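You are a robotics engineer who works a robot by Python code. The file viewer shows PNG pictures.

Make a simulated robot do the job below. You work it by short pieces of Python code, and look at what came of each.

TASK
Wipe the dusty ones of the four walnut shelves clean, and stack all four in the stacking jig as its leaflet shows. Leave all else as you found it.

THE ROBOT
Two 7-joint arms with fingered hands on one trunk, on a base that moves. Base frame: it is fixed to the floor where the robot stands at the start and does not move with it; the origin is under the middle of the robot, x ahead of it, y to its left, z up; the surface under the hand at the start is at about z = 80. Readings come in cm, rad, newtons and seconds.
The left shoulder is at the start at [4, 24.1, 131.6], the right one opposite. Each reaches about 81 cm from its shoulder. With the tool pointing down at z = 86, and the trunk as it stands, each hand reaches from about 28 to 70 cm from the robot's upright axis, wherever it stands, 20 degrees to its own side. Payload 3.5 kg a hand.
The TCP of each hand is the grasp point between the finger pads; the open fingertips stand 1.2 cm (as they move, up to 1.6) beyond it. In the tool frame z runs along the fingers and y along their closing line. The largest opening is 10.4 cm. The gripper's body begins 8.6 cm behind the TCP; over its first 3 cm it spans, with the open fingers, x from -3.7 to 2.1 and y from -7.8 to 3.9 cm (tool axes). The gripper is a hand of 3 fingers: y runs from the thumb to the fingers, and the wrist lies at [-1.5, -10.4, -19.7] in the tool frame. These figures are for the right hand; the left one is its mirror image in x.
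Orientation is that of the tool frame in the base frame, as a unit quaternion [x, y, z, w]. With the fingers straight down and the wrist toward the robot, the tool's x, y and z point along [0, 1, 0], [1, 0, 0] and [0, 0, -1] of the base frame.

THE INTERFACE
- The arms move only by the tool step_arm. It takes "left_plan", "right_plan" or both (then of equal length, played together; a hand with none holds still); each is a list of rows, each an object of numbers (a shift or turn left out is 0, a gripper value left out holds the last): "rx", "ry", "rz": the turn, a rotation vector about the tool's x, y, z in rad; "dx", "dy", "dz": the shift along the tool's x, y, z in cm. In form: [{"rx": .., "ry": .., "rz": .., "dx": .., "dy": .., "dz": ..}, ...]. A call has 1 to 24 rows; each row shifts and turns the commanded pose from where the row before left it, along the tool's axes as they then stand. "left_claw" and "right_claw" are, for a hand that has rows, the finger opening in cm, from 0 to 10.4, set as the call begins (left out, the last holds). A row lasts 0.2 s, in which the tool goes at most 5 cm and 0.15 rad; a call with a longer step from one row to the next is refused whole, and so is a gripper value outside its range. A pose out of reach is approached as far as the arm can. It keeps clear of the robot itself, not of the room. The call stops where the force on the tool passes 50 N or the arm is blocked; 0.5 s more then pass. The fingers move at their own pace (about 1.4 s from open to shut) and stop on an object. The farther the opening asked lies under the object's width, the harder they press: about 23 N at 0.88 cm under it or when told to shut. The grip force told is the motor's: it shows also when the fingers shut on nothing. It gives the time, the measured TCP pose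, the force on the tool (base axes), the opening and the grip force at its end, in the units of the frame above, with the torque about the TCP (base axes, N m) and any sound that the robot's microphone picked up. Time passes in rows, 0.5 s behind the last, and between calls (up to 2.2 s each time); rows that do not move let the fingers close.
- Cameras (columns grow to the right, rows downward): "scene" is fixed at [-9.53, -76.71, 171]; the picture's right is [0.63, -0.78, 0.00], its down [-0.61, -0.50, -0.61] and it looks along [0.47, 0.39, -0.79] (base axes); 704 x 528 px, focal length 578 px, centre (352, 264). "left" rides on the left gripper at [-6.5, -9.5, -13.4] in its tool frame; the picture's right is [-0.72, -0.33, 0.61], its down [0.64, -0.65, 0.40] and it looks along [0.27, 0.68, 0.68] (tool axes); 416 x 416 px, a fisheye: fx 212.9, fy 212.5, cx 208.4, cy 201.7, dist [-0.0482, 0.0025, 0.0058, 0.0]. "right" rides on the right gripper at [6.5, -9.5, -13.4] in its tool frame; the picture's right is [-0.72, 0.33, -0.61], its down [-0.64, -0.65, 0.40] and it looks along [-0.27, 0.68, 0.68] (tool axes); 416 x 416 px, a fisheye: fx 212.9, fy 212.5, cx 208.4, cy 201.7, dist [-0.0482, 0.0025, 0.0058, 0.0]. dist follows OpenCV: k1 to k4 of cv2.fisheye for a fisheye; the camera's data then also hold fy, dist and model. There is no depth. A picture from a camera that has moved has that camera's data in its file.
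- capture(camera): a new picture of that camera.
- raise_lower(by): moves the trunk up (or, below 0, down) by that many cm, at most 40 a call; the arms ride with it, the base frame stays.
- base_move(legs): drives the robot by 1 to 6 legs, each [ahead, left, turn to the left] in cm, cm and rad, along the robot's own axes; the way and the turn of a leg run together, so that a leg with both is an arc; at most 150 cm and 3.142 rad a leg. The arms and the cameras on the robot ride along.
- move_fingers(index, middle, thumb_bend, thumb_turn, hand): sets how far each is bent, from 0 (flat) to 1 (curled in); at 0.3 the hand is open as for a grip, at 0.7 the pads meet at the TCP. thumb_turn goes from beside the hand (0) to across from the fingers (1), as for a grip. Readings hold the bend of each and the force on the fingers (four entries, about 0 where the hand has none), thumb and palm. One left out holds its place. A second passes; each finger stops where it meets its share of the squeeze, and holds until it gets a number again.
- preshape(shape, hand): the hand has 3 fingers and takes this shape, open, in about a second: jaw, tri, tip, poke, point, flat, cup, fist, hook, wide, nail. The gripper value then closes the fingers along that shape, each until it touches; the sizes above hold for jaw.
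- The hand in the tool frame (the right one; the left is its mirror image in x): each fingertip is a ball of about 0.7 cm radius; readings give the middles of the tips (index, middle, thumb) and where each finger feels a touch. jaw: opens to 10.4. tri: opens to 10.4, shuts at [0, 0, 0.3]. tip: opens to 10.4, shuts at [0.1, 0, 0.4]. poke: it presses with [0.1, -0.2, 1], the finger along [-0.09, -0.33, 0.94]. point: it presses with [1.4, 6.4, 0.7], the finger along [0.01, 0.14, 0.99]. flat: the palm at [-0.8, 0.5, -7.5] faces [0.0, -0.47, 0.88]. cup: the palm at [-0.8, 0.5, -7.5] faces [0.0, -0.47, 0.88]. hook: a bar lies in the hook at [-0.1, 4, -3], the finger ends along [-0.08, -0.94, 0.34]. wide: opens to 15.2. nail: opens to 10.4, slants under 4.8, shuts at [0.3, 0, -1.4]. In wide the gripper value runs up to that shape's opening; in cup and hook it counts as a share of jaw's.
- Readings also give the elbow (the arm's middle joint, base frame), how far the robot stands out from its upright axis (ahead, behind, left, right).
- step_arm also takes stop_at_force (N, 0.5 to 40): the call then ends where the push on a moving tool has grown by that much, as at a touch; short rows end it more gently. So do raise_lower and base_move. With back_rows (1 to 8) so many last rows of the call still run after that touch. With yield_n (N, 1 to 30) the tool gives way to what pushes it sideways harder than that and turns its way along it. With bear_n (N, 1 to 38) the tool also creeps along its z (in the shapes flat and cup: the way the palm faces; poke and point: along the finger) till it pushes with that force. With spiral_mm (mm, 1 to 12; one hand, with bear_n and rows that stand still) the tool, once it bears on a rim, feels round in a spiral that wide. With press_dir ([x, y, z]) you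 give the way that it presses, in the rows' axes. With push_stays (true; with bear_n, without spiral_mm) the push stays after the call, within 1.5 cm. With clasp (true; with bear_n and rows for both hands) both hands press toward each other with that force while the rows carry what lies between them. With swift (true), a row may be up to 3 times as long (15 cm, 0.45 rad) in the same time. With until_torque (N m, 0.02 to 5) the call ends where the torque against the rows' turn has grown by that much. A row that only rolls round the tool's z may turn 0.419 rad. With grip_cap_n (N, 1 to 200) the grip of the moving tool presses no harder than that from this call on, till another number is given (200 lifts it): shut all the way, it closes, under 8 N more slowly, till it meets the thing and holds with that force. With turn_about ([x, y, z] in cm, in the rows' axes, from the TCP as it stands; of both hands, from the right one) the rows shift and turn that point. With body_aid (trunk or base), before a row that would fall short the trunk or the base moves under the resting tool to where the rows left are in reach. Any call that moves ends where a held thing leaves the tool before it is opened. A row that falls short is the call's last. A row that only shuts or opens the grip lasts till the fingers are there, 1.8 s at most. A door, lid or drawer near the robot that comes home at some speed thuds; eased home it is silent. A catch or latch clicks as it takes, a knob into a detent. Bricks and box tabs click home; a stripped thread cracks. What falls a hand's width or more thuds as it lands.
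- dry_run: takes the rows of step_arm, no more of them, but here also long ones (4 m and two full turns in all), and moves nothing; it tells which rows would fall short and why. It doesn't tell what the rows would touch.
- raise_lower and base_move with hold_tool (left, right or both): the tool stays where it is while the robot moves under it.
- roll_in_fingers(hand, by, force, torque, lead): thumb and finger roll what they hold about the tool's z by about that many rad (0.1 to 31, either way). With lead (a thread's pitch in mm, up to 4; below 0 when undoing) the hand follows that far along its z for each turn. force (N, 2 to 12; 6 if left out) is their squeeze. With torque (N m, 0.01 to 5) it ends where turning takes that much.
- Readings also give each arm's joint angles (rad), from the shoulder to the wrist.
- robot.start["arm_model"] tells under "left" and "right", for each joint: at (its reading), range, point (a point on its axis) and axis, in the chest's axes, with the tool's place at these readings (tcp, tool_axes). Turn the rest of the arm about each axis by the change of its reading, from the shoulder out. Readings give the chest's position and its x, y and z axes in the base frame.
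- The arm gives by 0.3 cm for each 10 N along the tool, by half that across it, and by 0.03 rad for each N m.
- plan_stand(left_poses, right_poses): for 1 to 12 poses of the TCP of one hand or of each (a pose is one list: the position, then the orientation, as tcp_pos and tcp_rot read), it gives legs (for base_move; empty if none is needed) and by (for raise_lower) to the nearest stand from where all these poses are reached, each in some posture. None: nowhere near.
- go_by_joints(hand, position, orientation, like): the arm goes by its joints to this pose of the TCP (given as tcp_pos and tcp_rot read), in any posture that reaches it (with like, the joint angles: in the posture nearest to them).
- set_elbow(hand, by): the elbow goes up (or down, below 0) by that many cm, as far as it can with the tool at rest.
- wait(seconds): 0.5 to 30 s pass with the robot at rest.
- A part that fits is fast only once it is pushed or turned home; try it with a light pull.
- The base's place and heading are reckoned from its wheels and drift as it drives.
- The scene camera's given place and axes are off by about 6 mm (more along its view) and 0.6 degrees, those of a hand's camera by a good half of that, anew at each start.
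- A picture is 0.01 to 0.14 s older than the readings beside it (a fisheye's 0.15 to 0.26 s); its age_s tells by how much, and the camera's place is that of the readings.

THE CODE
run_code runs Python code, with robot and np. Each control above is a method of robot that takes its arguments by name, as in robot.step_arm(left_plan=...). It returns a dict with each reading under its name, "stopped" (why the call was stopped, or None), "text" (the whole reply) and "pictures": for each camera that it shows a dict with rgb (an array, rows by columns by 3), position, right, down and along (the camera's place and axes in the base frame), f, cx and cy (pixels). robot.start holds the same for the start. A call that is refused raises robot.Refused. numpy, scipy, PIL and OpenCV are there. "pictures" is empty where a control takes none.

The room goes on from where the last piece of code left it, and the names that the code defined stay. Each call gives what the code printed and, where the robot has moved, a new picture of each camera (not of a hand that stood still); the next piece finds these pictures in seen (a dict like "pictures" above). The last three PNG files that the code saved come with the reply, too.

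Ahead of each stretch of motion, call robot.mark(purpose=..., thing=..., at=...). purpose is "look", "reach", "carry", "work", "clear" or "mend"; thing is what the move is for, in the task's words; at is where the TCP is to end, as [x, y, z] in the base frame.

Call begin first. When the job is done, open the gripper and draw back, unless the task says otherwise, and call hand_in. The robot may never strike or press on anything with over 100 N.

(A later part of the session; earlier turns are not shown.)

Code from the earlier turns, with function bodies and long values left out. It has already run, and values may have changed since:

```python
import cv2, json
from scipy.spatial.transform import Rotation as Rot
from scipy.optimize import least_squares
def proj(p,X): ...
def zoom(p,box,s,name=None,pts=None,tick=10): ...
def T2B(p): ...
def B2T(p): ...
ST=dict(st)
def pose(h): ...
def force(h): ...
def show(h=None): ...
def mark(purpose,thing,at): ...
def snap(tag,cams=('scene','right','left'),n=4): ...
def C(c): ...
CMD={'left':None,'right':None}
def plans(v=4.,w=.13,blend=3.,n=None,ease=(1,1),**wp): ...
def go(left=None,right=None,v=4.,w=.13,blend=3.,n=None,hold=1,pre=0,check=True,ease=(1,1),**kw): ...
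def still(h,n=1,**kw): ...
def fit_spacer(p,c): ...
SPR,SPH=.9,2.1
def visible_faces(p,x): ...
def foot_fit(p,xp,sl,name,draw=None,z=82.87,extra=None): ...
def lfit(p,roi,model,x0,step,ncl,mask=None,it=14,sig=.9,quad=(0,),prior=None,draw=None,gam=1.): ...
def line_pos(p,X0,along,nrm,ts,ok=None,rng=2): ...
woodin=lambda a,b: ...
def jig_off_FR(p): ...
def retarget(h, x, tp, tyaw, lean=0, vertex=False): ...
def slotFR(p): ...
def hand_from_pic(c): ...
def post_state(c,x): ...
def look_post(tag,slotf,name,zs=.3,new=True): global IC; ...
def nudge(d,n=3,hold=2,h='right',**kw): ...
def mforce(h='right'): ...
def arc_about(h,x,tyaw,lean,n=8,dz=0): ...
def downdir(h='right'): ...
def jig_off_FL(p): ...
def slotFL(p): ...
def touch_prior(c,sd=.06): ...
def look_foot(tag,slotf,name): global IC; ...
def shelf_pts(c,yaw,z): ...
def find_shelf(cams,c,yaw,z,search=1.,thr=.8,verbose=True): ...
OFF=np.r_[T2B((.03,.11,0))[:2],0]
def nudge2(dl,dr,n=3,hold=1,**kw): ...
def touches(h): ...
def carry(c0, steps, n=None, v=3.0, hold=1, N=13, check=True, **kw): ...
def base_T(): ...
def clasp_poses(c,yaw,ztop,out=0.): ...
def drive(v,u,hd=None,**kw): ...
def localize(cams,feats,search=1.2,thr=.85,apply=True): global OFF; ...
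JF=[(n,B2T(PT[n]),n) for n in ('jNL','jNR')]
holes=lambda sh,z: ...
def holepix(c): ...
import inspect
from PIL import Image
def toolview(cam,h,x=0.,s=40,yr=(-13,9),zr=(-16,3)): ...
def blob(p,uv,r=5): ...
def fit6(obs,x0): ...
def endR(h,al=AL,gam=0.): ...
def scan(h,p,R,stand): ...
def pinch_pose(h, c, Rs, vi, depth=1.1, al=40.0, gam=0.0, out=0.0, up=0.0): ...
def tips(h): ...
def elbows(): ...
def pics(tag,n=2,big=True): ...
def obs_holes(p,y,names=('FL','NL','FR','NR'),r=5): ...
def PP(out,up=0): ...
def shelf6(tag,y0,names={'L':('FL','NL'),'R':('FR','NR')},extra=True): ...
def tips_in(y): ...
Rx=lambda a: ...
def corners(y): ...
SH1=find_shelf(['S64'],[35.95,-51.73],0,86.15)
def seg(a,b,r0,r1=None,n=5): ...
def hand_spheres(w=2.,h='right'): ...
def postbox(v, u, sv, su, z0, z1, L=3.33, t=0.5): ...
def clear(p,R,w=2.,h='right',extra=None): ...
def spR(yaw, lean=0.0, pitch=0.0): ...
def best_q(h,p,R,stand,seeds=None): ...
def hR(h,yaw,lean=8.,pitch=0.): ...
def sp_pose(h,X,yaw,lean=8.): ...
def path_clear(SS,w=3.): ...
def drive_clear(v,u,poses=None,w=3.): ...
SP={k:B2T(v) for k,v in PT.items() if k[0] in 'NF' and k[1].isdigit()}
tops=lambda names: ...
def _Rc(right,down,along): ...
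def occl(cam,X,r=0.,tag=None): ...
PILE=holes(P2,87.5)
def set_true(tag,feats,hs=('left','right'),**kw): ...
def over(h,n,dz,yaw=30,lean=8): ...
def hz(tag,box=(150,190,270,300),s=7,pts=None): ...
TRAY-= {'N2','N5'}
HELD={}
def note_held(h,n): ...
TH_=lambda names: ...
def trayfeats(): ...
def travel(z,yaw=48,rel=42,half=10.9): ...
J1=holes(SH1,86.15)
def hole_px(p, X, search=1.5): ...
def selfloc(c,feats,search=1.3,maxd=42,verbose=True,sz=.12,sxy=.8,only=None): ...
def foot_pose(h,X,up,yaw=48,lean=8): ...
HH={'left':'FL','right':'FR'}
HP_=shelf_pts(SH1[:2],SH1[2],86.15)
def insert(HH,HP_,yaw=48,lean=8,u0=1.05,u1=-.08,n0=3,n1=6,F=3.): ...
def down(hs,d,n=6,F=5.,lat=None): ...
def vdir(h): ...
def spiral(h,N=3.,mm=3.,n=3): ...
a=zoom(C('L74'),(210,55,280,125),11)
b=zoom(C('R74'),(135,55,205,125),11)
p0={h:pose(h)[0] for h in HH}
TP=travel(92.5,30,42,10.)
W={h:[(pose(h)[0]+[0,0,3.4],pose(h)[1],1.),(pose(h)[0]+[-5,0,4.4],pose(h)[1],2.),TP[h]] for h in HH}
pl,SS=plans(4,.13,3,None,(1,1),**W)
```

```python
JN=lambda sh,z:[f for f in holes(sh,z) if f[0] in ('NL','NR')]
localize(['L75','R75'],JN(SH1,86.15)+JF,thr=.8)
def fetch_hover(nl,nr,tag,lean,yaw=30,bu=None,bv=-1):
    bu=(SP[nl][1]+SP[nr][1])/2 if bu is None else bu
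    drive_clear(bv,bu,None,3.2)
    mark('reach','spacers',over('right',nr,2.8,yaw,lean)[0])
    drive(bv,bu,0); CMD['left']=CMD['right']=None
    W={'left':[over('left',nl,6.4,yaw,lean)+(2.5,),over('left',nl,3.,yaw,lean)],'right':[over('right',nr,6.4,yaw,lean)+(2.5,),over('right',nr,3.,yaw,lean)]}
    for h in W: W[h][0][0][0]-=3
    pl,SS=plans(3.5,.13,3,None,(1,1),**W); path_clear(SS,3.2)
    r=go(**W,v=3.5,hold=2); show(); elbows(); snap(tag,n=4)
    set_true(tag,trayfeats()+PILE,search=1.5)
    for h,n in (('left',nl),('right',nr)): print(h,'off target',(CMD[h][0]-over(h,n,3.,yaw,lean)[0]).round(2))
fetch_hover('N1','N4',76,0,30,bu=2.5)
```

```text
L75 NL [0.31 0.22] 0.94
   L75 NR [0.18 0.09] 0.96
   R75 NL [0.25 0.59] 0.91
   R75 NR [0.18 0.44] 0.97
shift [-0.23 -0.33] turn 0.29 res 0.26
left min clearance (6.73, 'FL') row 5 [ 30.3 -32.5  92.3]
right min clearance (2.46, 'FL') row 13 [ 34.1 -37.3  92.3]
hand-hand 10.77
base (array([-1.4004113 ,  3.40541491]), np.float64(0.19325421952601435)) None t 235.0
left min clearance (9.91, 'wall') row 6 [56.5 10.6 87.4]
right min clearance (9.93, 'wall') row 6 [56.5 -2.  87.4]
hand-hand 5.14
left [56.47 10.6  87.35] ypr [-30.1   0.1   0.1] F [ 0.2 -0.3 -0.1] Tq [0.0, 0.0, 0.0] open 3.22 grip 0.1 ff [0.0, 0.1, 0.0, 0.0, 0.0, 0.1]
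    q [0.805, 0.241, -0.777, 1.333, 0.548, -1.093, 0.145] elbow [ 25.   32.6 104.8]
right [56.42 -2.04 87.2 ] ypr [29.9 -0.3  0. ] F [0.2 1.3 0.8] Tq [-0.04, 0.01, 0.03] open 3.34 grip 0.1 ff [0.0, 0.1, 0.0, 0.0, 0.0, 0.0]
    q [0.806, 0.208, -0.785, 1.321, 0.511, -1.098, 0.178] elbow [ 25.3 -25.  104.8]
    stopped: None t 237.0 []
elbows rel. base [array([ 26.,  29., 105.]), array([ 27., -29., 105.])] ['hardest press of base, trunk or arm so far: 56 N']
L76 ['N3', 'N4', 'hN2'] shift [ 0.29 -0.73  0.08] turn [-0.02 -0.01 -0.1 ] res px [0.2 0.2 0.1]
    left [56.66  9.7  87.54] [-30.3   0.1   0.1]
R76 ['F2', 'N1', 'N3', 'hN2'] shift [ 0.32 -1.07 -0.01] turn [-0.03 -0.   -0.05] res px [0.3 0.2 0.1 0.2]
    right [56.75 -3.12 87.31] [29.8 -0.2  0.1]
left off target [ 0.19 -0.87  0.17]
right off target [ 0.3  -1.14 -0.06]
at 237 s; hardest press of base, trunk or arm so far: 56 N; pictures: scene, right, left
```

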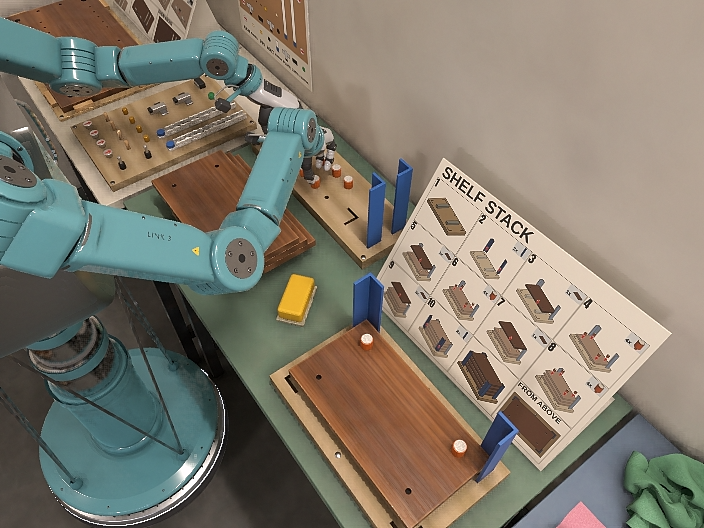

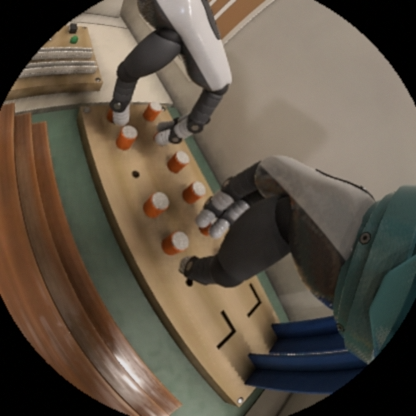

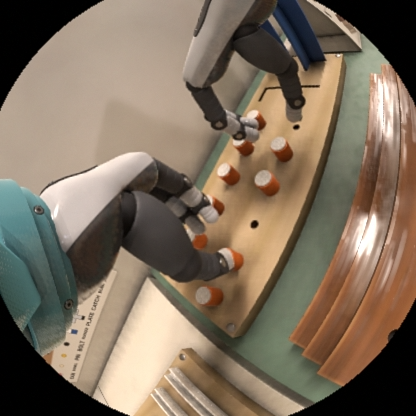

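```python
def reoff():
    # fold the mean of the hands' own fixes into the odometry offset
    global OFF
    d=np.mean([CMD[h][0]-pose(h)[0] for h in ('left','right')],0); OFF=OFF+np.r_[T2B(d*[1,1,0])[:2],0]
def pick2(nl,nr,tag,lean,yaw=30):
    global TRAY
    reoff(); N={'left':nl,'right':nr}
    W={h:[over(h,N[h],2.1,yaw,lean)+(.6,),over(h,N[h],0,yaw,lean)] for h in N}
    mark('reach','spacers',W['right'][-1][0])
    go(**W,n=5,hold=0,check=False)
    still('both',1,left_claw=0,right_claw=0,grip_cap_n=10)
    print({h:(ST[h+'_opening'],ST[h+'_finger forces'],ST[h+'_fingertips']) for h in N}); snap(tag,('left','right'),4)
    TRAY-={nl,nr}; set_true(tag,[f for f in trayfeats() if f[0] not in('h'+nl,'h'+nr)]+PILE,search=.7)
    for h in N: note_held(h,N[h])
    mark('carry','spacers',CMD['right'][0]+[0,0,3])
    go(**{h:[(CMD[h][0]+[0,0,2.6],CMD[h][1])] for h in N},n=4,hold=2,check=False)
    show(); snap(tag+1,n=6); set_true(tag+1,trayfeats()+PILE,search=.7)
    for h in N: print(h,'foot - tray hole',(CMD[h][0]+CMD[h][1]@HELD[h][0]-np.r_[SP[N[h]][:2],82.63]).round(2),ST[h+'_fingertips'])
    box=(170,210,250,275)
    Image.fromarray(np.vstack([np.hstack([zoom(C(k+str(t)),box,9) for k in 'LR']) for t in (tag,tag+1)])).save('a.png')
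    a=zoom(C('L%d'%(tag+1)),(235,85,315,165),9); b=zoom(C('R%d'%(tag+1)),(100,85,180,165),9); Image.fromarray(np.hstack([a,b])).save('b.png')
pick2('N1','N4',77,0)
```

```text
{'left': (1.18, [1.0, 0.8, 0.1, 0.1, 1.8, 0.1], [[-0.61, 1.1, 0.38], [1.16, 1.28, 0.46], [-0.04, -1.72, 0.23]]), 'right': (1.47, [1.1, 0.3, 0.1, 0.0, 0.4, 0.0], [[0.57, 1.03, 0.37], [-1.11, 1.39, 0.31], [0.03, -1.79, 0.34]])}
L77 ['N3', 'hN2'] shift [ 0.01 -0.06  0.  ] turn [ 0.02 -0.01 -0.07] res px [0.1 0.1]
    left [56.5  10.51 84.38] [-29.8   0.2   0.1]
R77 ['N3', 'hN2', 'hN5'] shift [ 0.1  -0.15  0.02] turn [ 0.07  0.01 -0.12] res px [0.2 0.1 0.1]
    right [56.47 -1.93 84.41] [30.2  0.2 -0. ]
left foot in tool [0.28 0.08 1.75] grip point [0.29 0.08 0.38]
right foot in tool [-0.29  0.09  1.77] grip point [-0.29  0.09  0.4 ]
left [56.51 10.57 86.86] ypr [-29.7   0.2   0.1] F [ 0.5  0.2 -0.3] Tq [0.0, -0.02, 0.01] open 1.33 grip 7.0 ff [3.6, 2.7, 0.0, 0.0, 5.5, 0.0]
    q [0.785, 0.26, -0.766, 1.346, 0.546, -1.082, 0.141] elbow [ 24.9  32.4 104.5]
right [56.21 -1.86 87.01] ypr [30.3  0.2  0. ] F [-0.6 -0.6  0.1] Tq [-0.01, -0.01, 0.0] open 1.31 grip 7.3 ff [2.7, 3.9, 0.0, 0.0, 5.5, 0.0]
    q [0.805, 0.182, -0.791, 1.302, 0.501, -1.093, 0.18] elbow [ 25.6 -24.9 104.4]
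    stopped: None t 241.2 ['left_touch: [[-0.22, 0.61, 0.45], [0.88, 0.7, 0.39], [0.23, -1.0, 0.26]]', 'right_touch: [[0.32, 0.59, 0.28], [-0.89, 0.85, 0.45], [-0.15, -1.02, 0.15]]']
L78 ['N0', 'N3', 'hN1', 'hN2', 'hN4', 'hN5'] shift [ 0.05 -0.01  0.09] turn [ 0.03  0.03 -0.17] res px [0.2 0.2 0.2 0.3 0.2 0.2]
    left [56.52 10.52 87.01] [-29.7   0.2   0.1]
R78 ['F2', 'N3', 'hN1', 'hN2', 'hN4', 'hN5'] shift [ 0.11 -0.07 -0.01] turn [-0.01  0.02 -0.15] res px [0.5 0.5 0.6 0.2 0.3 0.2]
    right [56.42 -1.96 86.98] [30.2  0.3 -0.1]
left foot - tray hole [0.02 0.   2.63] [[-0.59, 1.01, 0.39], [1.16, 1.28, 0.46], [0.02, -1.6, 0.28]]
right foot - tray hole [-0.04 -0.03  2.58] [[0.6, 0.93, 0.29], [-1.13, 1.26, 0.36], [0.11, -1.47, 0.26]]
at 241 s; hardest press of base, trunk or arm so far: 56 N; pictures: scene, right, left, a.png, b.png
```

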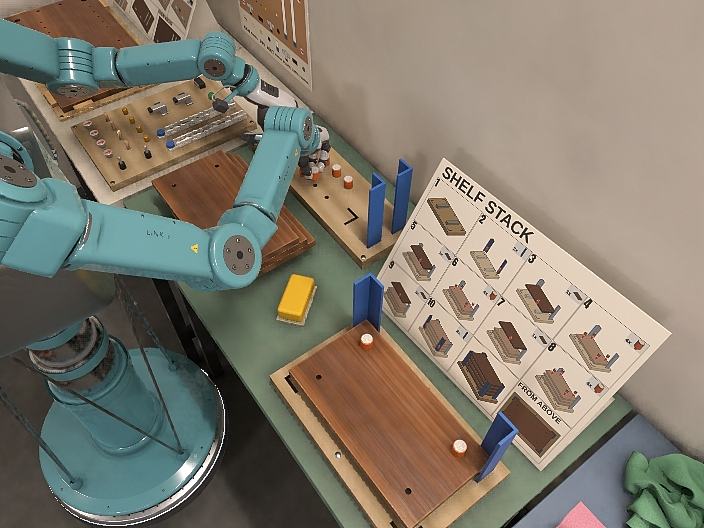

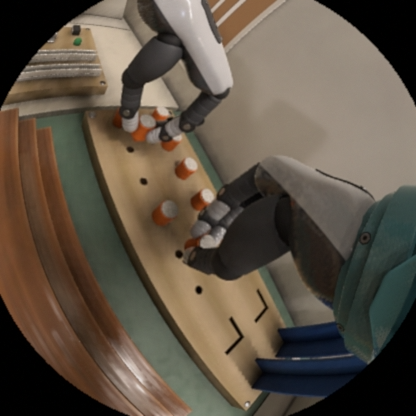

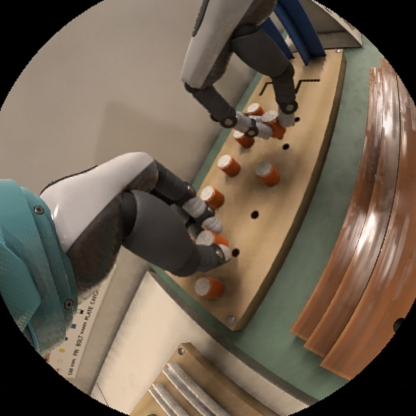

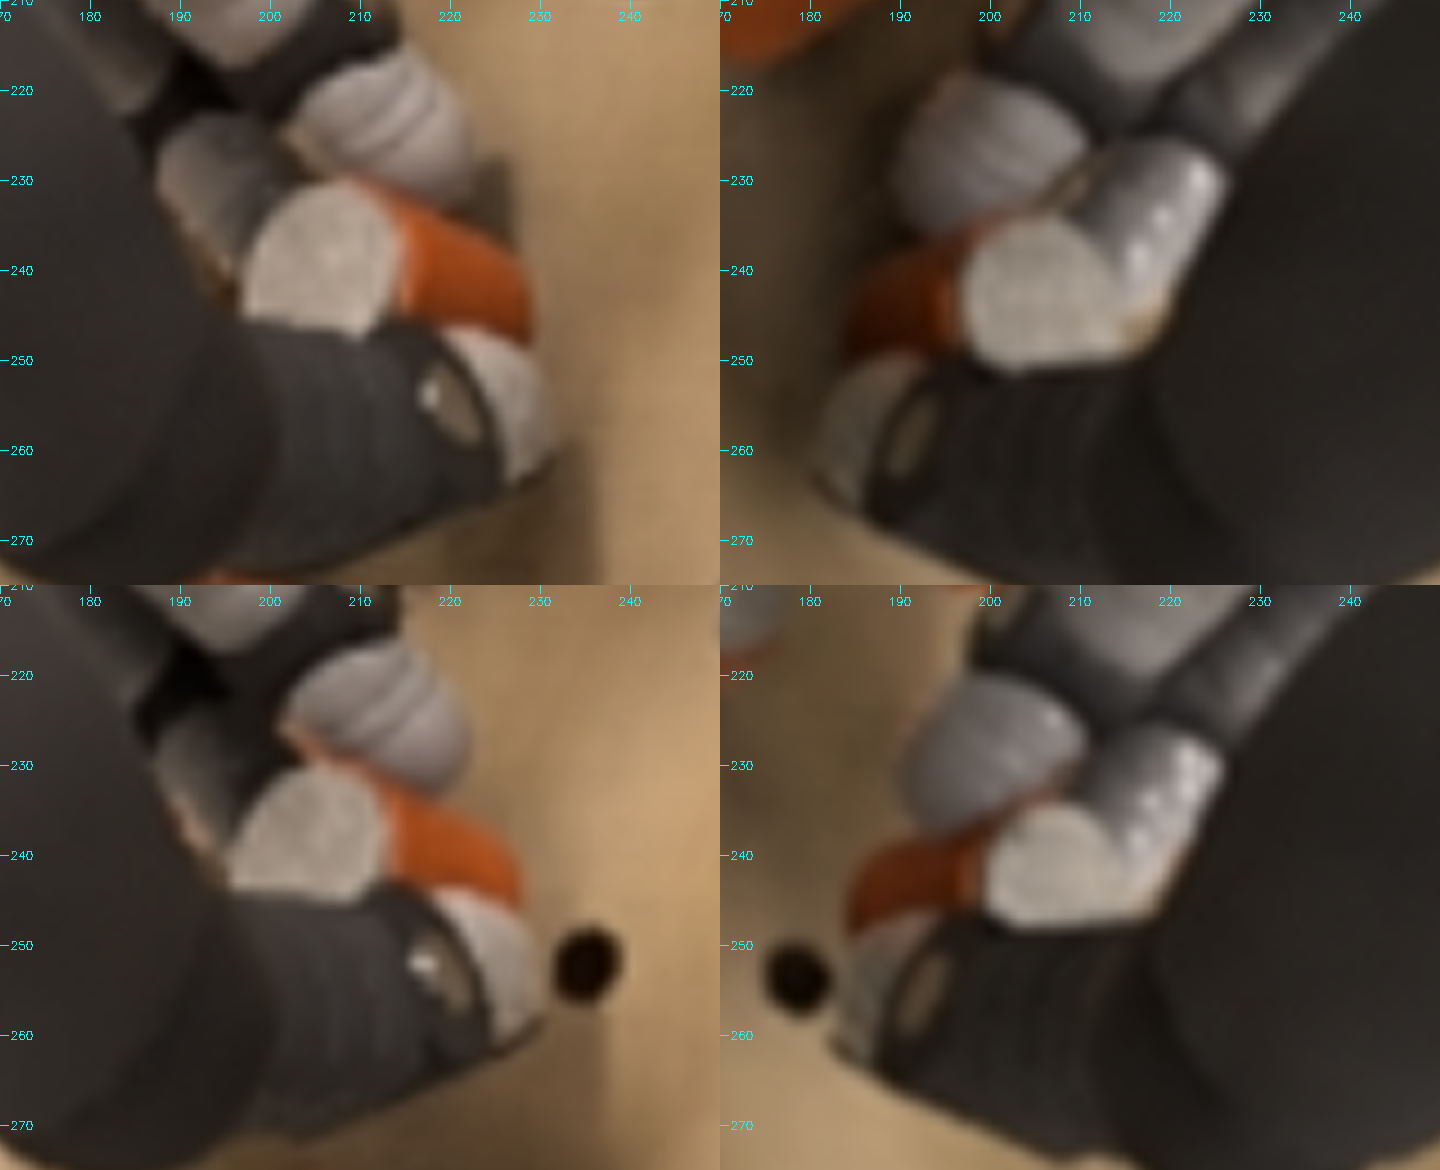

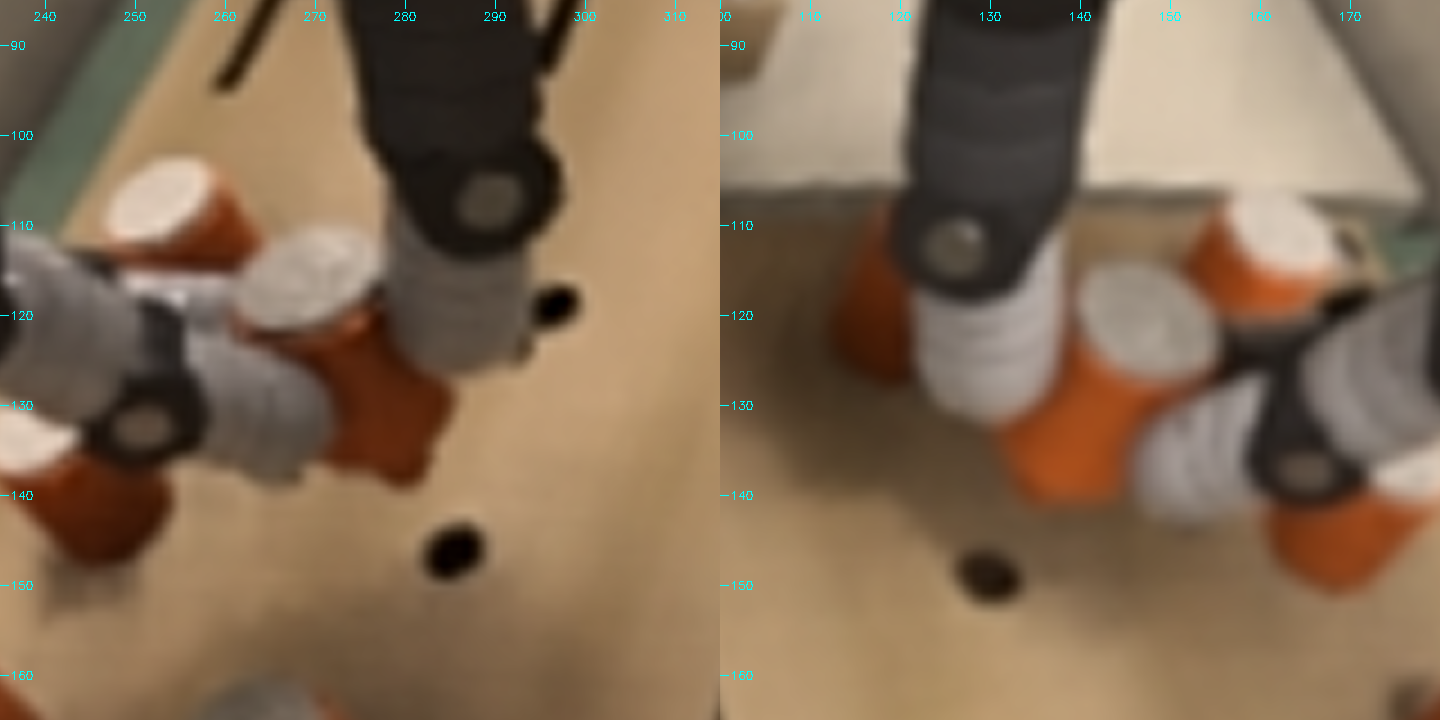

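```python
print(SPR,SPH)
def truecam(c,pr):
    # camera of picture c, moved so that its hand stands at the pose pr (bench frame)
    p=dict(C(c)); p0,R0=hand_from_pic(c); D=pr[1]@R0.T
    p['position']=T2B(pr[0]+D@(B2T(p['position'])-p0))
    for k in ('right','down','along'): p[k]=T2B(D@B2T(p[k]))
    return p
GEO=dict(r=.9,H=2.12,rf=.82,rp=.35,lp=1.0)
def sp_contour(p,foot,ax,g=GEO):
    o=B2T(p['position']); d=foot+ax*1.-o; d/=np.linalg.norm(d)
    s=np.cross(d,ax); s/=np.linalg.norm(s); t=np.cross(ax,s); t*=np.sign(t@-d)   # t: toward the camera
    P=[];Q=[];K=[]
    def add(X,Xo,k): P.append(X);Q.append(Xo);K.append(k)
    for sg in (1,-1):
        for a in np.linspace(.15,g['H']-.35,9): X=foot+ax*a+sg*s*g['r']; add(X,X+sg*s*.1,'side')
    tanv=np.tan(np.arccos(abs(d@ax)))
    for a in np.radians(np.linspace(-75,75,15)):
        e=np.cos(a)*t+np.sin(a)*s
        X=foot+e*g['r']
        hid=abs(np.sin(a))*g['r']<g['rp']+.2 and g['lp']*tanv>g['r']-g['rp']-.15
        if not hid: add(X,X+e*.1,'rim')
        X=foot+ax*g['H']+e*g['rf']; add(X,X-e*.1,'felt')
    if g['lp']*tanv>g['r']-g['rp']+.15:
        for a in np.radians(np.linspace(-80,80,7)):
            e=np.cos(a)*t+np.sin(a)*s; X=foot-ax*g['lp']+e*g['rp']; add(X,X+e*.1,'peg')
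    uv=proj(p,T2B(np.array(P))); n=np.zeros_like(uv); K=np.array(K)
    out=proj(p,T2B(np.array(Q)))-uv
    for k in set(K):
        I=np.where(K==k)[0]
        for j,i in enumerate(I):
            a=I[max(j-1,0)]; b=I[min(j+1,len(I)-1)]
            if np.linalg.norm(uv[a]-uv[i])>4: a=i
            if np.linalg.norm(uv[b]-uv[i])>4: b=i
            tg=uv[b]-uv[a]; nn=np.array([-tg[1],tg[0]]); nn/=np.linalg.norm(nn)+1e-9; n[i]=nn*np.sign(nn@out[i])
    return uv,n,K,np.array(P)
def sp_edges(p,uv,n,K,W=2.2):
    k=np.linspace(-W,W,13); G=(uv[:,None]+k[None,:,None]*n[:,None]).astype(np.float32)
    a=cv2.remap(p['rgb'].astype(np.float32),G[...,0],G[...,1],cv2.INTER_CUBIC); ci=a[:,:2].mean(1); co=a[:,-2:].mean(1)
    dch=lambda c:(c[:,0]-c[:,1])/(c.sum(1)+1); cch=lambda c:(c[:,0]-c[:,2])/(c.sum(1)+1)
    ok=dch(ci)>.27
    ok&=np.where(K=='felt',(cch(co)<.12)&(co[:,1]>ci[:,1]+15),(dch(co)<.21)&(cch(co)>.13)&(co[:,1]>ci[:,1]+12))
    v=(co-ci)*[.3,1,1]; f=((a-ci[:,None])*v[:,None]).sum(2)/(((co-ci)*v).sum(1)[:,None]+1e-6)
    e=W-np.trapezoid(np.clip(f,-.15,1.15),k,axis=1) if hasattr(np,'trapezoid') else W-np.trapz(np.clip(f,-.15,1.15),k,axis=1)
    return e,ok
def fit_held(cams,foot0,ax0=(0,0,1.),g=GEO,sig=(.2,.2,.08,.05),draw=None):
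    foot0=np.array(foot0,float); ax0=np.array(ax0,float); x=np.zeros(5)
    mk=lambda x:(foot0+x[:3],(ax0+[x[3],x[4],0])/np.linalg.norm(ax0+[x[3],x[4],0]))
    for it in range(5):
        ob=[]
        for p in cams:
            f,a=mk(x); uv,n,K,P=sp_contour(p,f,a,g); e,ok=sp_edges(p,uv,n,K); ob.append((p,(P-f)[ok],(uv+e[:,None]*n)[ok],n[ok],K[ok],a))
        def res(y):
            f,a=mk(y); o=[]
            for p,Pl,E,n,K,a0 in ob:
                if len(Pl): o.append(((proj(p,T2B(f+Rot.from_rotvec(np.cross(a0,a)).apply(Pl)))-E)*n).sum(1)/.35)
            return np.concatenate(o+[y/np.array(sig[:3]+(sig[3],)*2)])
        so=least_squares(res,x,loss='cauchy',x_scale=[1,1,1,.5,.5]); x=so.x
    f,a=mk(x); rr=so.fun[:-5]*.35; KK=np.concatenate([o[4] for o in ob])
    info={k:(int((KK==k).sum()),round(float(np.median(rr[KK==k])),2)) for k in sorted(set(KK))}
    if draw is not None:
        for p,Pl,E,n,K,a0 in ob:
            c=proj(p,T2B(f+a)); box=(int(c[0])-25,int(c[1])-22,int(c[0])+25,int(c[1])+22); im=zoom(p,box,8,tick=0)
            for q in sp_contour(p,f,a,g)[0]: cv2.circle(im,(int((q[0]-box[0])*8),int((q[1]-box[1])*8)),1,(0,255,255),-1)
            for q in E: cv2.circle(im,(int((q[0]-box[0])*8),int((q[1]-box[1])*8)),2,(0,255,0),-1)
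            draw.append(im)
    return f,a,info
TC=[truecam('L78',CMD['left']),truecam('R78',CMD['right'])]
dr=[]
for n in ('N3','N0','F2'):
    g=dict(GEO,lp=0); f,a,info=fit_held(TC if n=='N3' else TC[:1] if n=='N0' else TC[1:],SP[n]-[0,0,2.12],g=g,draw=dr); print(n,(f-SP[n]+[0,0,2.12]).round(2),np.degrees(a[:2]).round(1),info)
for h in ('left','right'):
    p,R=CMD[h]; f0=p+R@HELD[h][0]; f,a,info=fit_held(TC,f0,R@HELD[h][1],draw=dr); print(h,'foot',(f-f0).round(2),'tip',(f-a-f0+[0,0,1]).round(2),np.degrees(a[:2]).round(1),info)
Image.fromarray(np.vstack([np.hstack(dr[:4]),np.hstack(dr[4:])])).save('a.png')
```

```text
0.9 2.1
N3 [-0.04  0.05 -0.09] [-0.6 -1.5] {np.str_('felt'): (20, 0.01), np.str_('rim'): (29, -0.01), np.str_('side'): (15, -0.1)}
N0 [-0.2  -0.04 -0.01] [ 2.  -1.1] {np.str_('felt'): (10, 0.01), np.str_('rim'): (11, 0.01)}
F2 [-0.1  -0.02  0.03] [0.2 0.5] {np.str_('felt'): (3, 0.02), np.str_('rim'): (15, -0.0), np.str_('side'): (12, -0.19)}
left foot [0.12 0.03 0.01] tip [0.17 0.05 0.01] [-3.  -0.8] {np.str_('felt'): (11, -0.01), np.str_('peg'): (1, 0.21), np.str_('rim'): (5, -0.1), np.str_('side'): (3, 0.1)}
right foot [-0.11  0.01  0.19] tip [-0.1   0.09  0.19] [-0.7 -4.6] {np.str_('felt'): (3, -0.18), np.str_('peg'): (7, 0.24), np.str_('rim'): (10, -0.23), np.str_('side'): (3, 0.14)}
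at 241 s; hardest press of base, trunk or arm so far: 56 N; pictures: a.png
```

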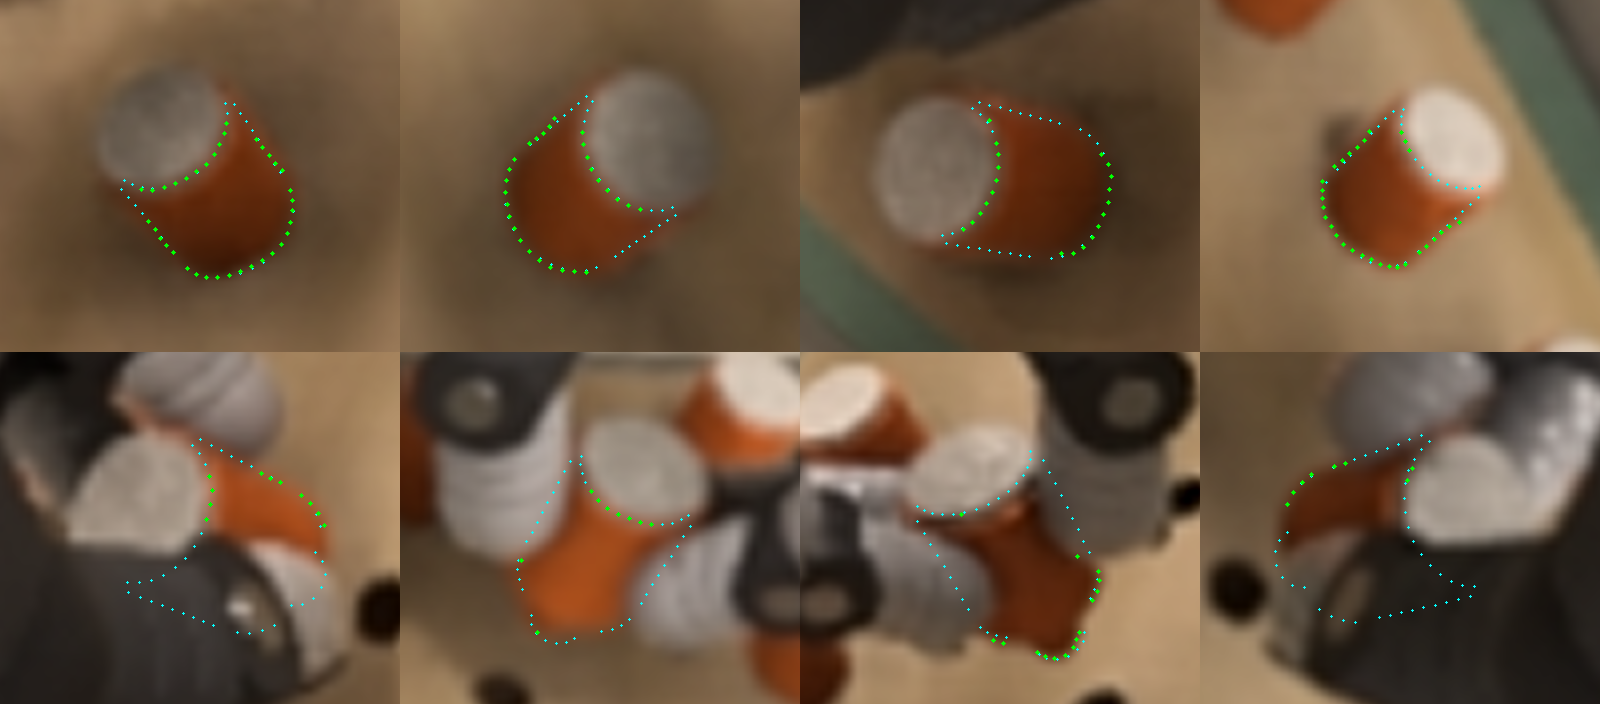

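```python
def sp_edges(p,uv,n,K,W=2.2):
    k=np.linspace(-W,W,13); G=(uv[:,None]+k[None,:,None]*n[:,None]).astype(np.float32)
    a=cv2.remap(p['rgb'].astype(np.float32),G[...,0],G[...,1],cv2.INTER_CUBIC); ci=a[:,:2].mean(1); co=a[:,-2:].mean(1)
    dch=lambda c:(c[:,0]-c[:,1])/(c.sum(1)+1); cch=lambda c:(c[:,0]-c[:,2])/(c.sum(1)+1)
    ok=dch(ci)>.25
    ok&=np.where(K=='felt',(cch(co)<.13)&(co[:,1]>ci[:,1]+15),(dch(co)<.2)&(cch(co)>.15))
    v=(co-ci); v=v-.6*v.mean(1,keepdims=True)*(np.abs(v.mean(1,keepdims=True))<25)
    f=((a-ci[:,None])*v[:,None]).sum(2)/(((co-ci)*v).sum(1)[:,None]+1e-6)
    f=np.clip(f,-.15,1.15); e=W-((f[:,1:]+f[:,:-1])/2).sum(1)*(k[1]-k[0])
    return e,ok
for lp in (.8,.9,1.):
  GEO['lp']=lp; dr=[]
  for n in ('N3','N0','F2'):
    g=dict(GEO,lp=0); f,a,info=fit_held(TC if n=='N3' else TC[:1] if n=='N0' else TC[1:],SP[n]-[0,0,2.12],g=g,draw=dr)
    if lp==.8: print(n,(f-SP[n]+[0,0,2.12]).round(2),np.degrees(a[:2]).round(1),{str(k):v for k,v in info.items()})
  for h in ('left','right'):
    p,R=CMD[h]; f0=p+R@HELD[h][0]; f,a,info=fit_held(TC,f0,R@HELD[h][1],draw=dr); print(lp,h,'foot',(f-f0).round(2),'tip',(f-a*lp-f0+[0,0,lp]).round(2),np.degrees(a[:2]).round(1),{str(k):v for k,v in info.items()})
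  if lp==.9: Image.fromarray(np.vstack([np.hstack(dr[:4]),np.hstack(dr[4:])])).save('a.png')
```

```text
N3 [-0.04  0.03 -0.08] [-0.9 -1.3] {'felt': (21, 0.03), 'rim': (30, -0.02), 'side': (22, -0.31)}
N0 [-0.13 -0.05  0.08] [-0.6 -1.5] {'felt': (11, 0.03), 'rim': (15, 0.02), 'side': (12, -0.33)}
F2 [-0.11 -0.01  0.03] [-0.2 -1.2] {'felt': (9, -0.01), 'rim': (15, 0.0), 'side': (12, -0.18)}
0.8 left foot [-0.01  0.05  0.09] tip [0.01 0.08 0.09] [-1.5 -2. ] {'felt': (13, 0.02), 'peg': (7, 0.1), 'rim': (11, -0.0), 'side': (4, -0.02)}
0.8 right foot [-0.06  0.02  0.03] tip [-0.07  0.12  0.04] [ 0.4 -7.1] {'felt': (3, -0.1), 'peg': (7, 0.03), 'rim': (11, -0.02), 'side': (3, 0.04)}
0.9 left foot [-0.01  0.05  0.12] tip [0.02 0.09 0.13] [-2.  -2.7] {'felt': (13, 0.02), 'peg': (7, 0.15), 'rim': (11, -0.07), 'side': (4, -0.01)}
0.9 right foot [-0.06  0.02  0.09] tip [-0.06  0.11  0.1 ] [-0.5 -6.1] {'felt': (4, -0.08), 'peg': (7, 0.2), 'rim': (11, -0.23), 'side': (3, 0.12)}
1.0 left foot [-0.    0.05  0.16] tip [0.04 0.11 0.16] [-2.5 -3.2] {'felt': (13, -0.03), 'peg': (7, 0.22), 'rim': (11, -0.14), 'side': (4, -0.0)}
1.0 right foot [-0.03  0.02  0.17] tip [-0.04  0.08  0.17] [ 0.1 -3.3] {'felt': (4, -0.19), 'peg': (7, 0.18), 'rim': (11, -0.33), 'side': (2, 0.55)}
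at 241 s; hardest press of base, trunk or arm so far: 56 N; pictures: a.png
```

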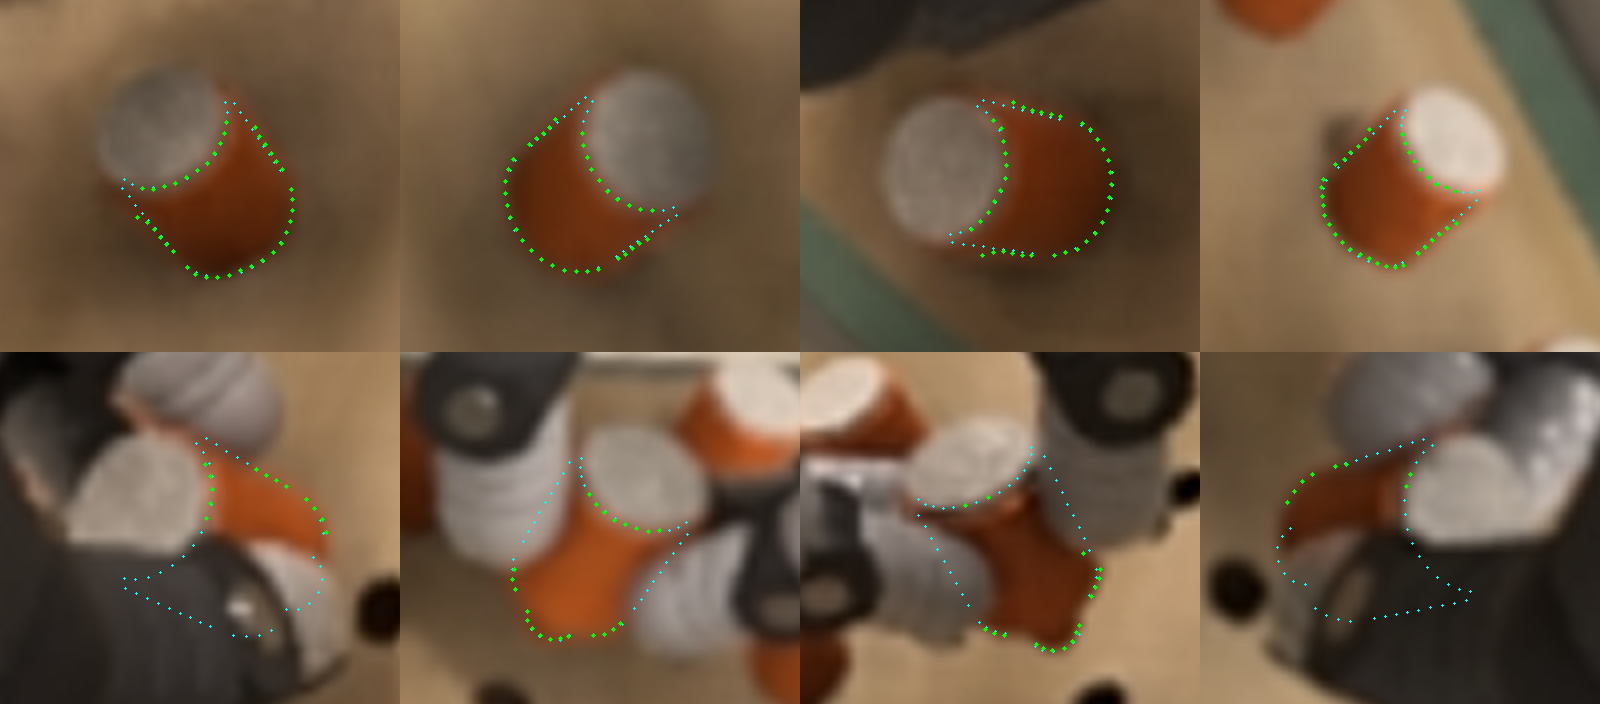

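```python
GEO.update(lp=.82,r=.88)
def refit_held(tag,ref=None,draw=True):
    TC=[truecam('L%d'%tag,CMD['left']),truecam('R%d'%tag,CMD['right'])]; dr=[]
    if ref:
        f,a,info=fit_held(TC,SP[ref]-[0,0,2.12],g=dict(GEO,lp=0)); print('ref',ref,(f-SP[ref]+[0,0,2.12]).round(2),np.degrees(a[:2]).round(1))
    out={}
    for h in ('left','right'):
        p,R=CMD[h]; f0=p+R@HELD[h][0]; a0=R@HELD[h][1]; f,a,info=fit_held(TC,f0,a0,draw=dr,sig=(.15,.15,.08,.05))
        print(h,'foot',(f-f0).round(2),'tip',(f-a*.9-f0+a0*.9).round(2),'tilt',np.degrees(a[:2]).round(1),{str(k):v for k,v in info.items()})
        out[h]=(R.T@(f-p),R.T@a)
    if draw: Image.fromarray(np.hstack(dr)).save('b.png')
    return out
HELD.update(refit_held(78,'N3'))
def foot_pose(h,X,up,yaw=48,lean=8):
    R=hR(h,yaw,lean); a=R@HELD[h][1]; R=Rot.from_rotvec(np.cross(a,[0,0,1.])).as_matrix()@R
    return np.array(X)+[0,0,up]-R@HELD[h][0],R
_drive=drive
def drive(v,u,hd=None,**kw):
    global OFF
    b,_=base_T(); du=u-b[1]
    r=_drive(v,u+.016*du,hd,**kw); OFF=OFF+np.r_[T2B([0,-.016*du,0])[:2],0]; return r
def bring(HH,HP_,feats,tag,yaw,lean,bv=-14,ztr=92.):
    b,_=base_T(); reoff()
    TP={h:(np.array([b[0]+42,b[1]+s*10.9,ztr]),foot_pose(h,[0,0,0],0,yaw,lean)[1]) for h,s in (('left',1),('right',-1))}
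    W={h:[(np.r_[CMD[h][0][:2]+[-3,0],min(ztr,91.5)],CMD[h][1],3.),TP[h]] for h in TP}
    pl,SS=plans(4,.13,3,None,(1,1),**W); path_clear(SS,1.6); drive_clear(bv,-51.7,TP,1.6)
    mark('carry','spacers',foot_pose('right',HP_[HH['right']],0,yaw,lean)[0])
    go(**W,v=4,hold=0); drive(bv,-51.7,0)
    W={h:[foot_pose(h,HP_[HH[h]],2.6,yaw,lean)] for h in HH}
    if HH['left']=='FL':
        for h in W: W[h].insert(0,(W[h][0][0]+[-3,0,1.2],W[h][0][1],2.))
    pl,SS=plans(3.2,.13,3,None,(1,1),**W); path_clear(SS,1.6)
    go(**W,v=3.2,hold=2); show(); elbows(); snap(tag,n=6); set_true(tag,feats,search=1.2)
    for h in HH: print(h,'foot - hole',(CMD[h][0]+CMD[h][1]@HELD[h][0]-HP_[HH[h]]).round(2),'tilt',np.degrees(CMD[h][1]@HELD[h][1])[:2].round(1))
    hz(tag)
HH={'left':'NL','right':'NR'}
FJ=JN(SH1,86.15)+JF
bring(HH,HP_,FJ,79,30,0,bv=-16)
```

```text
ref N3 [-0.06  0.05 -0.09] [-0.3 -1.5]
left foot [-0.03  0.03  0.1 ] tip [-0.    0.06  0.11] tilt [-1.4 -1.9] {'felt': (13, 0.02), 'peg': (7, 0.13), 'rim': (11, -0.01), 'side': (4, -0.03)}
right foot [-0.07  0.04  0.05] tip [-0.07  0.16  0.06] tilt [-0.1 -7.6] {'felt': (3, -0.06), 'peg': (9, 0.11), 'rim': (11, -0.11), 'side': (3, 0.03)}
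left min clearance (10.9, 'wall') row 0 [55.8 10.5 88.2]
right min clearance (11.0, 'wall') row 0 [55.6 -2.  88.2]
hand-hand 5.09
left min clearance (8.92, 'FL') row 25 [ 28.  -33.3  92. ]
right min clearance (3.59, 'FL') row 15 [ 33.1 -36.4  92. ]
hand-hand 13.72
base (array([-16.14527826, -53.3768019 ]), np.float64(0.021366880986767242)) None t 246.2
left min clearance (6.74, 'FL') row 3 [ 31.  -40.9  90.4]
right min clearance (7.54, 'FR') row 3 [ 31.2 -62.3  90.4]
hand-hand 13.36
left [ 31.01 -40.77  90.33] ypr [-30.1  -2.5  -0. ] F [ 0.5 -0.1 -0.1] Tq [-0.01, 0.01, 0.0] open 1.12 grip 7.2 ff [1.9, 5.0, 0.1, 0.0, 5.8, 0.1]
    q [0.569, 0.517, -0.705, 1.918, 0.579, -1.276, 0.318] elbow [  3.7 -14.8 103. ]
right [ 31.23 -62.15  90.42] ypr [30.3 -6.2 -4. ] F [ 0.2  0.9 -0.5] Tq [0.0, -0.02, 0.0] open 1.2 grip 6.9 ff [1.7, 4.9, 0.0, 0.1, 5.8, 0.0]
    q [0.651, 0.422, -0.812, 1.894, 0.424, -1.433, 0.349] elbow [  5.8 -86.6 103.2]
    stopped: None t 247.5 ['left_touch: [[-0.36, 0.59, 0.22], [0.92, 0.97, 0.35], [0.21, -0.89, 0.32]]', 'right_touch: [[0.31, 0.58, 0.29], [-0.94, 0.83, 0.41], [-0.23, -0.93, 0.25]]']
elbows rel. base [array([ 20.,  38., 103.]), array([ 22., -34., 103.])] ['hardest press of base, trunk or arm so far: 56 N']
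L79 ['NL', 'NR'] shift [ 0.17 -0.    0.02] turn [-0.   -0.   -0.04] res px [0. 0.]
    left [ 31.1  -40.83  90.28] [-30.3  -2.6  -0.1]
R79 ['NL', 'NR'] shift [ 0.2  -0.33 -0.1 ] turn [-0.06 -0.   -0.01] res px [0.1 0. ]
    right [ 31.34 -62.42  90.21] [30.2 -6.1 -4. ]
left foot - hole [0.07 0.05 2.47] tilt [0.1 0.3]
right foot - hole [ 0.1  -0.09  2.37] tilt [ 0.  -0.1]
at 248 s; hardest press of base, trunk or arm so far: 56 N; pictures: scene, right, left, b.png, a.png
```

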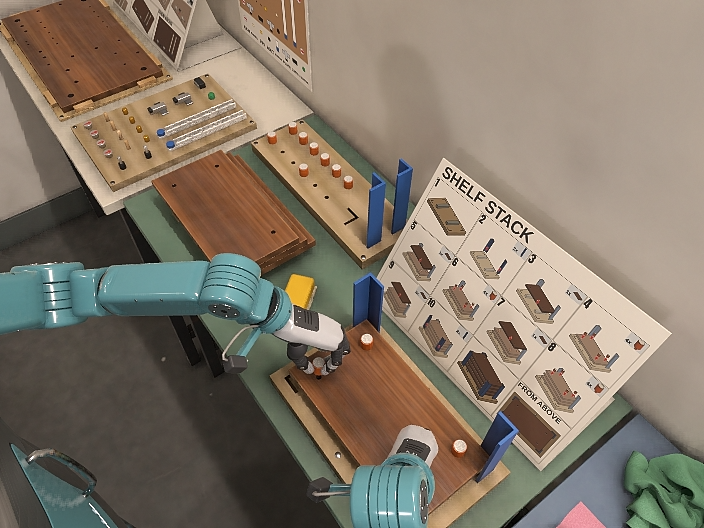

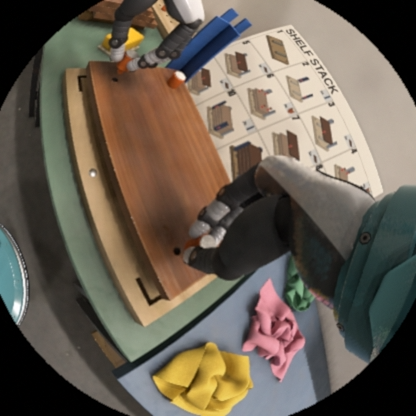

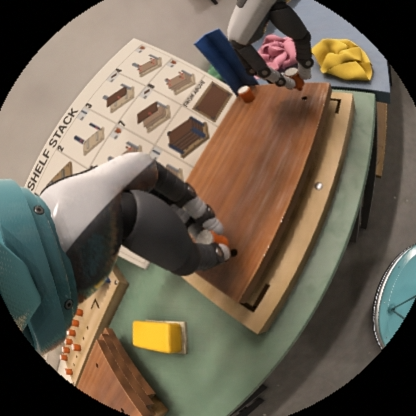

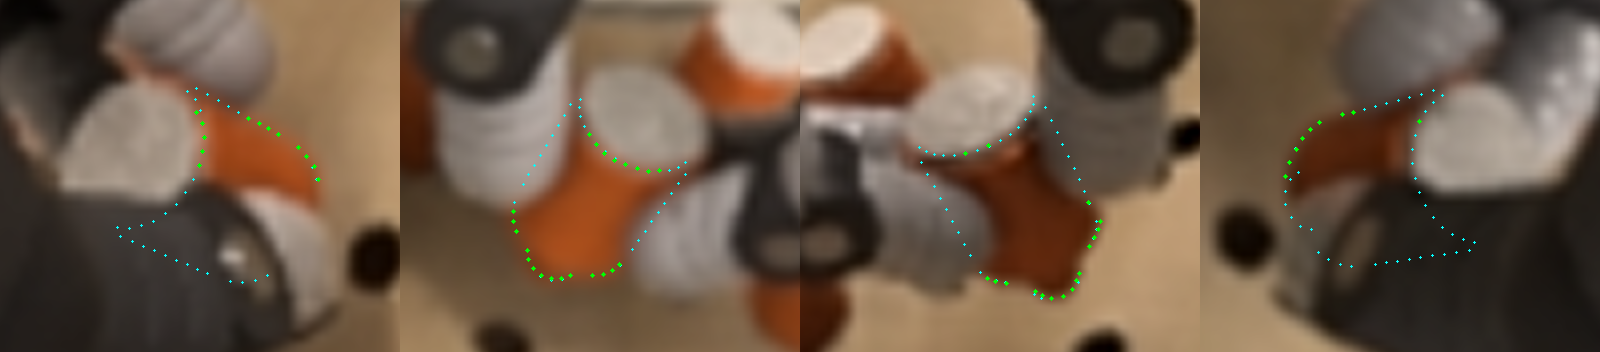

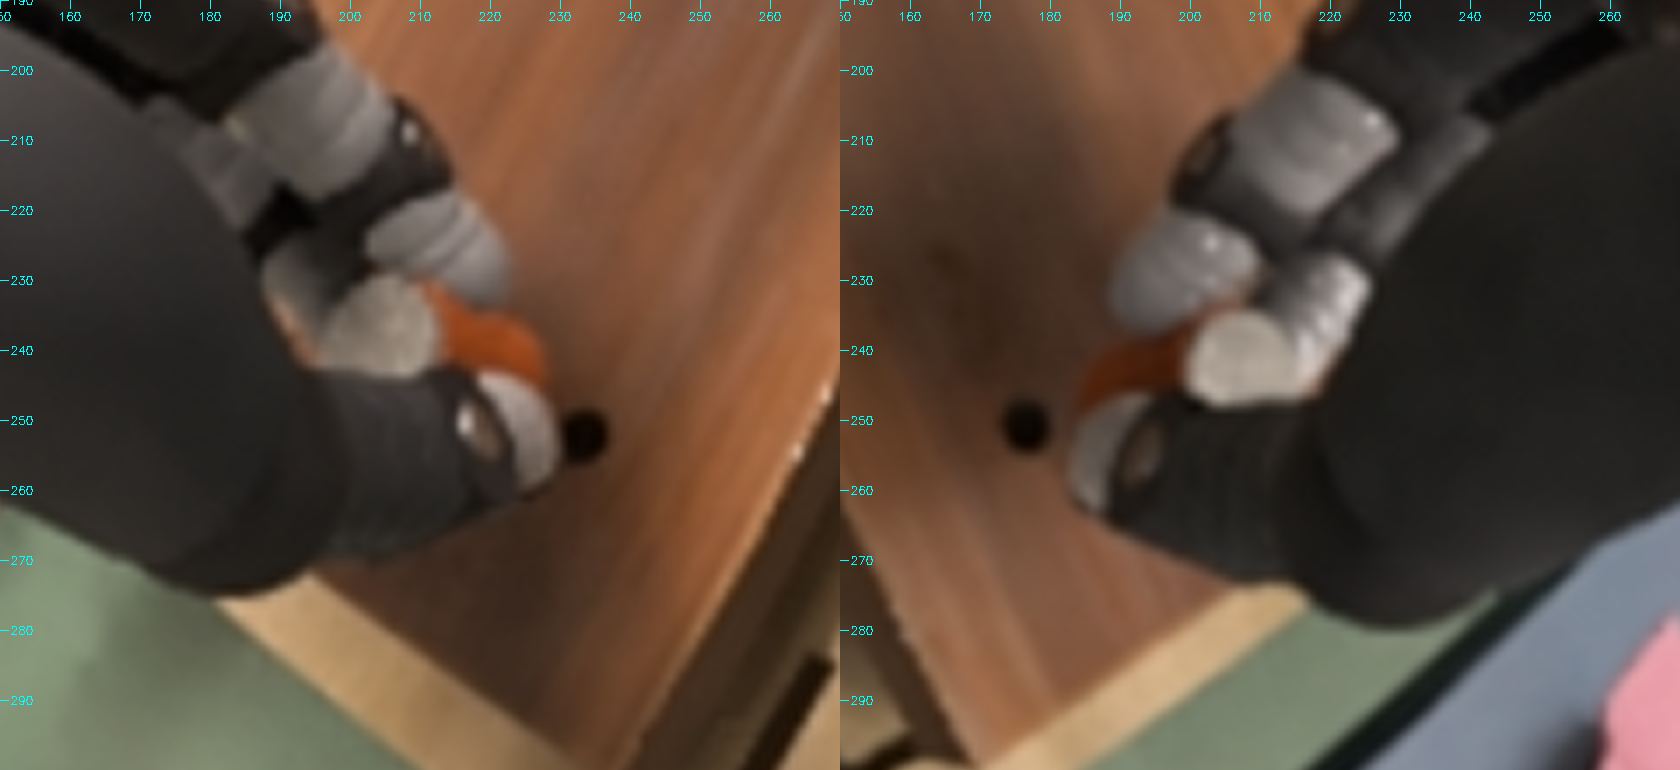

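```python
_src=inspect.getsource(sp_edges).replace('dch(ci)>.25','dch(ci)>TH1').replace('dch(co)<.2)','dch(co)<TH2)'); exec(_src); TH1,TH2=.28,.235
H2=refit_held(79)
def tip_off(H):
    for h in HH:
        p,R=CMD[h]; print(h,'tip - hole',(p+R@(H[h][0]-.9*H[h][1])-HP_[HH[h]]).round(2),'foot in tool',H[h][0].round(2))
tip_off(HELD); tip_off(H2); print(ST['left_fingertips'],ST['right_fingertips'])
a=zoom(C('L79'),(265,55,325,115),12); b=zoom(C('R79'),(95,35,155,95),12); Image.fromarray(np.hstack([a,b])).save('a.png')
```

```text
left foot [-0.02 -0.08  0.05] tip [-0.04 -0.11  0.06] tilt [1.5 2.1] {'felt': (2, -0.1), 'peg': (5, 0.08), 'rim': (8, -0.05), 'side': (2, -0.03)}
right foot [ 0.07 -0.05 -0.01] tip [ 0.07 -0.06 -0.01] tilt [0.2 0.5] {'felt': (5, -0.02), 'peg': (7, 0.06), 'rim': (8, -0.03)}
left tip - hole [0.07 0.05 1.57] foot in tool [0.29 0.04 1.65]
right tip - hole [ 0.1  -0.09  1.47] foot in tool [-0.22  0.05  1.72]
left tip - hole [ 0.02 -0.07  1.63] foot in tool [0.21 0.07 1.6 ]
right tip - hole [ 0.17 -0.15  1.46] foot in tool [-0.3   0.09  1.74]
[[-0.55, 0.82, 0.18], [1.16, 1.28, 0.46], [0.02, -1.54, 0.26]] [[0.75, 0.84, 0.29], [-1.13, 1.26, 0.36], [0.01, -1.5, 0.32]]
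at 248 s; hardest press of base, trunk or arm so far: 56 N; pictures: b.png, a.png
```

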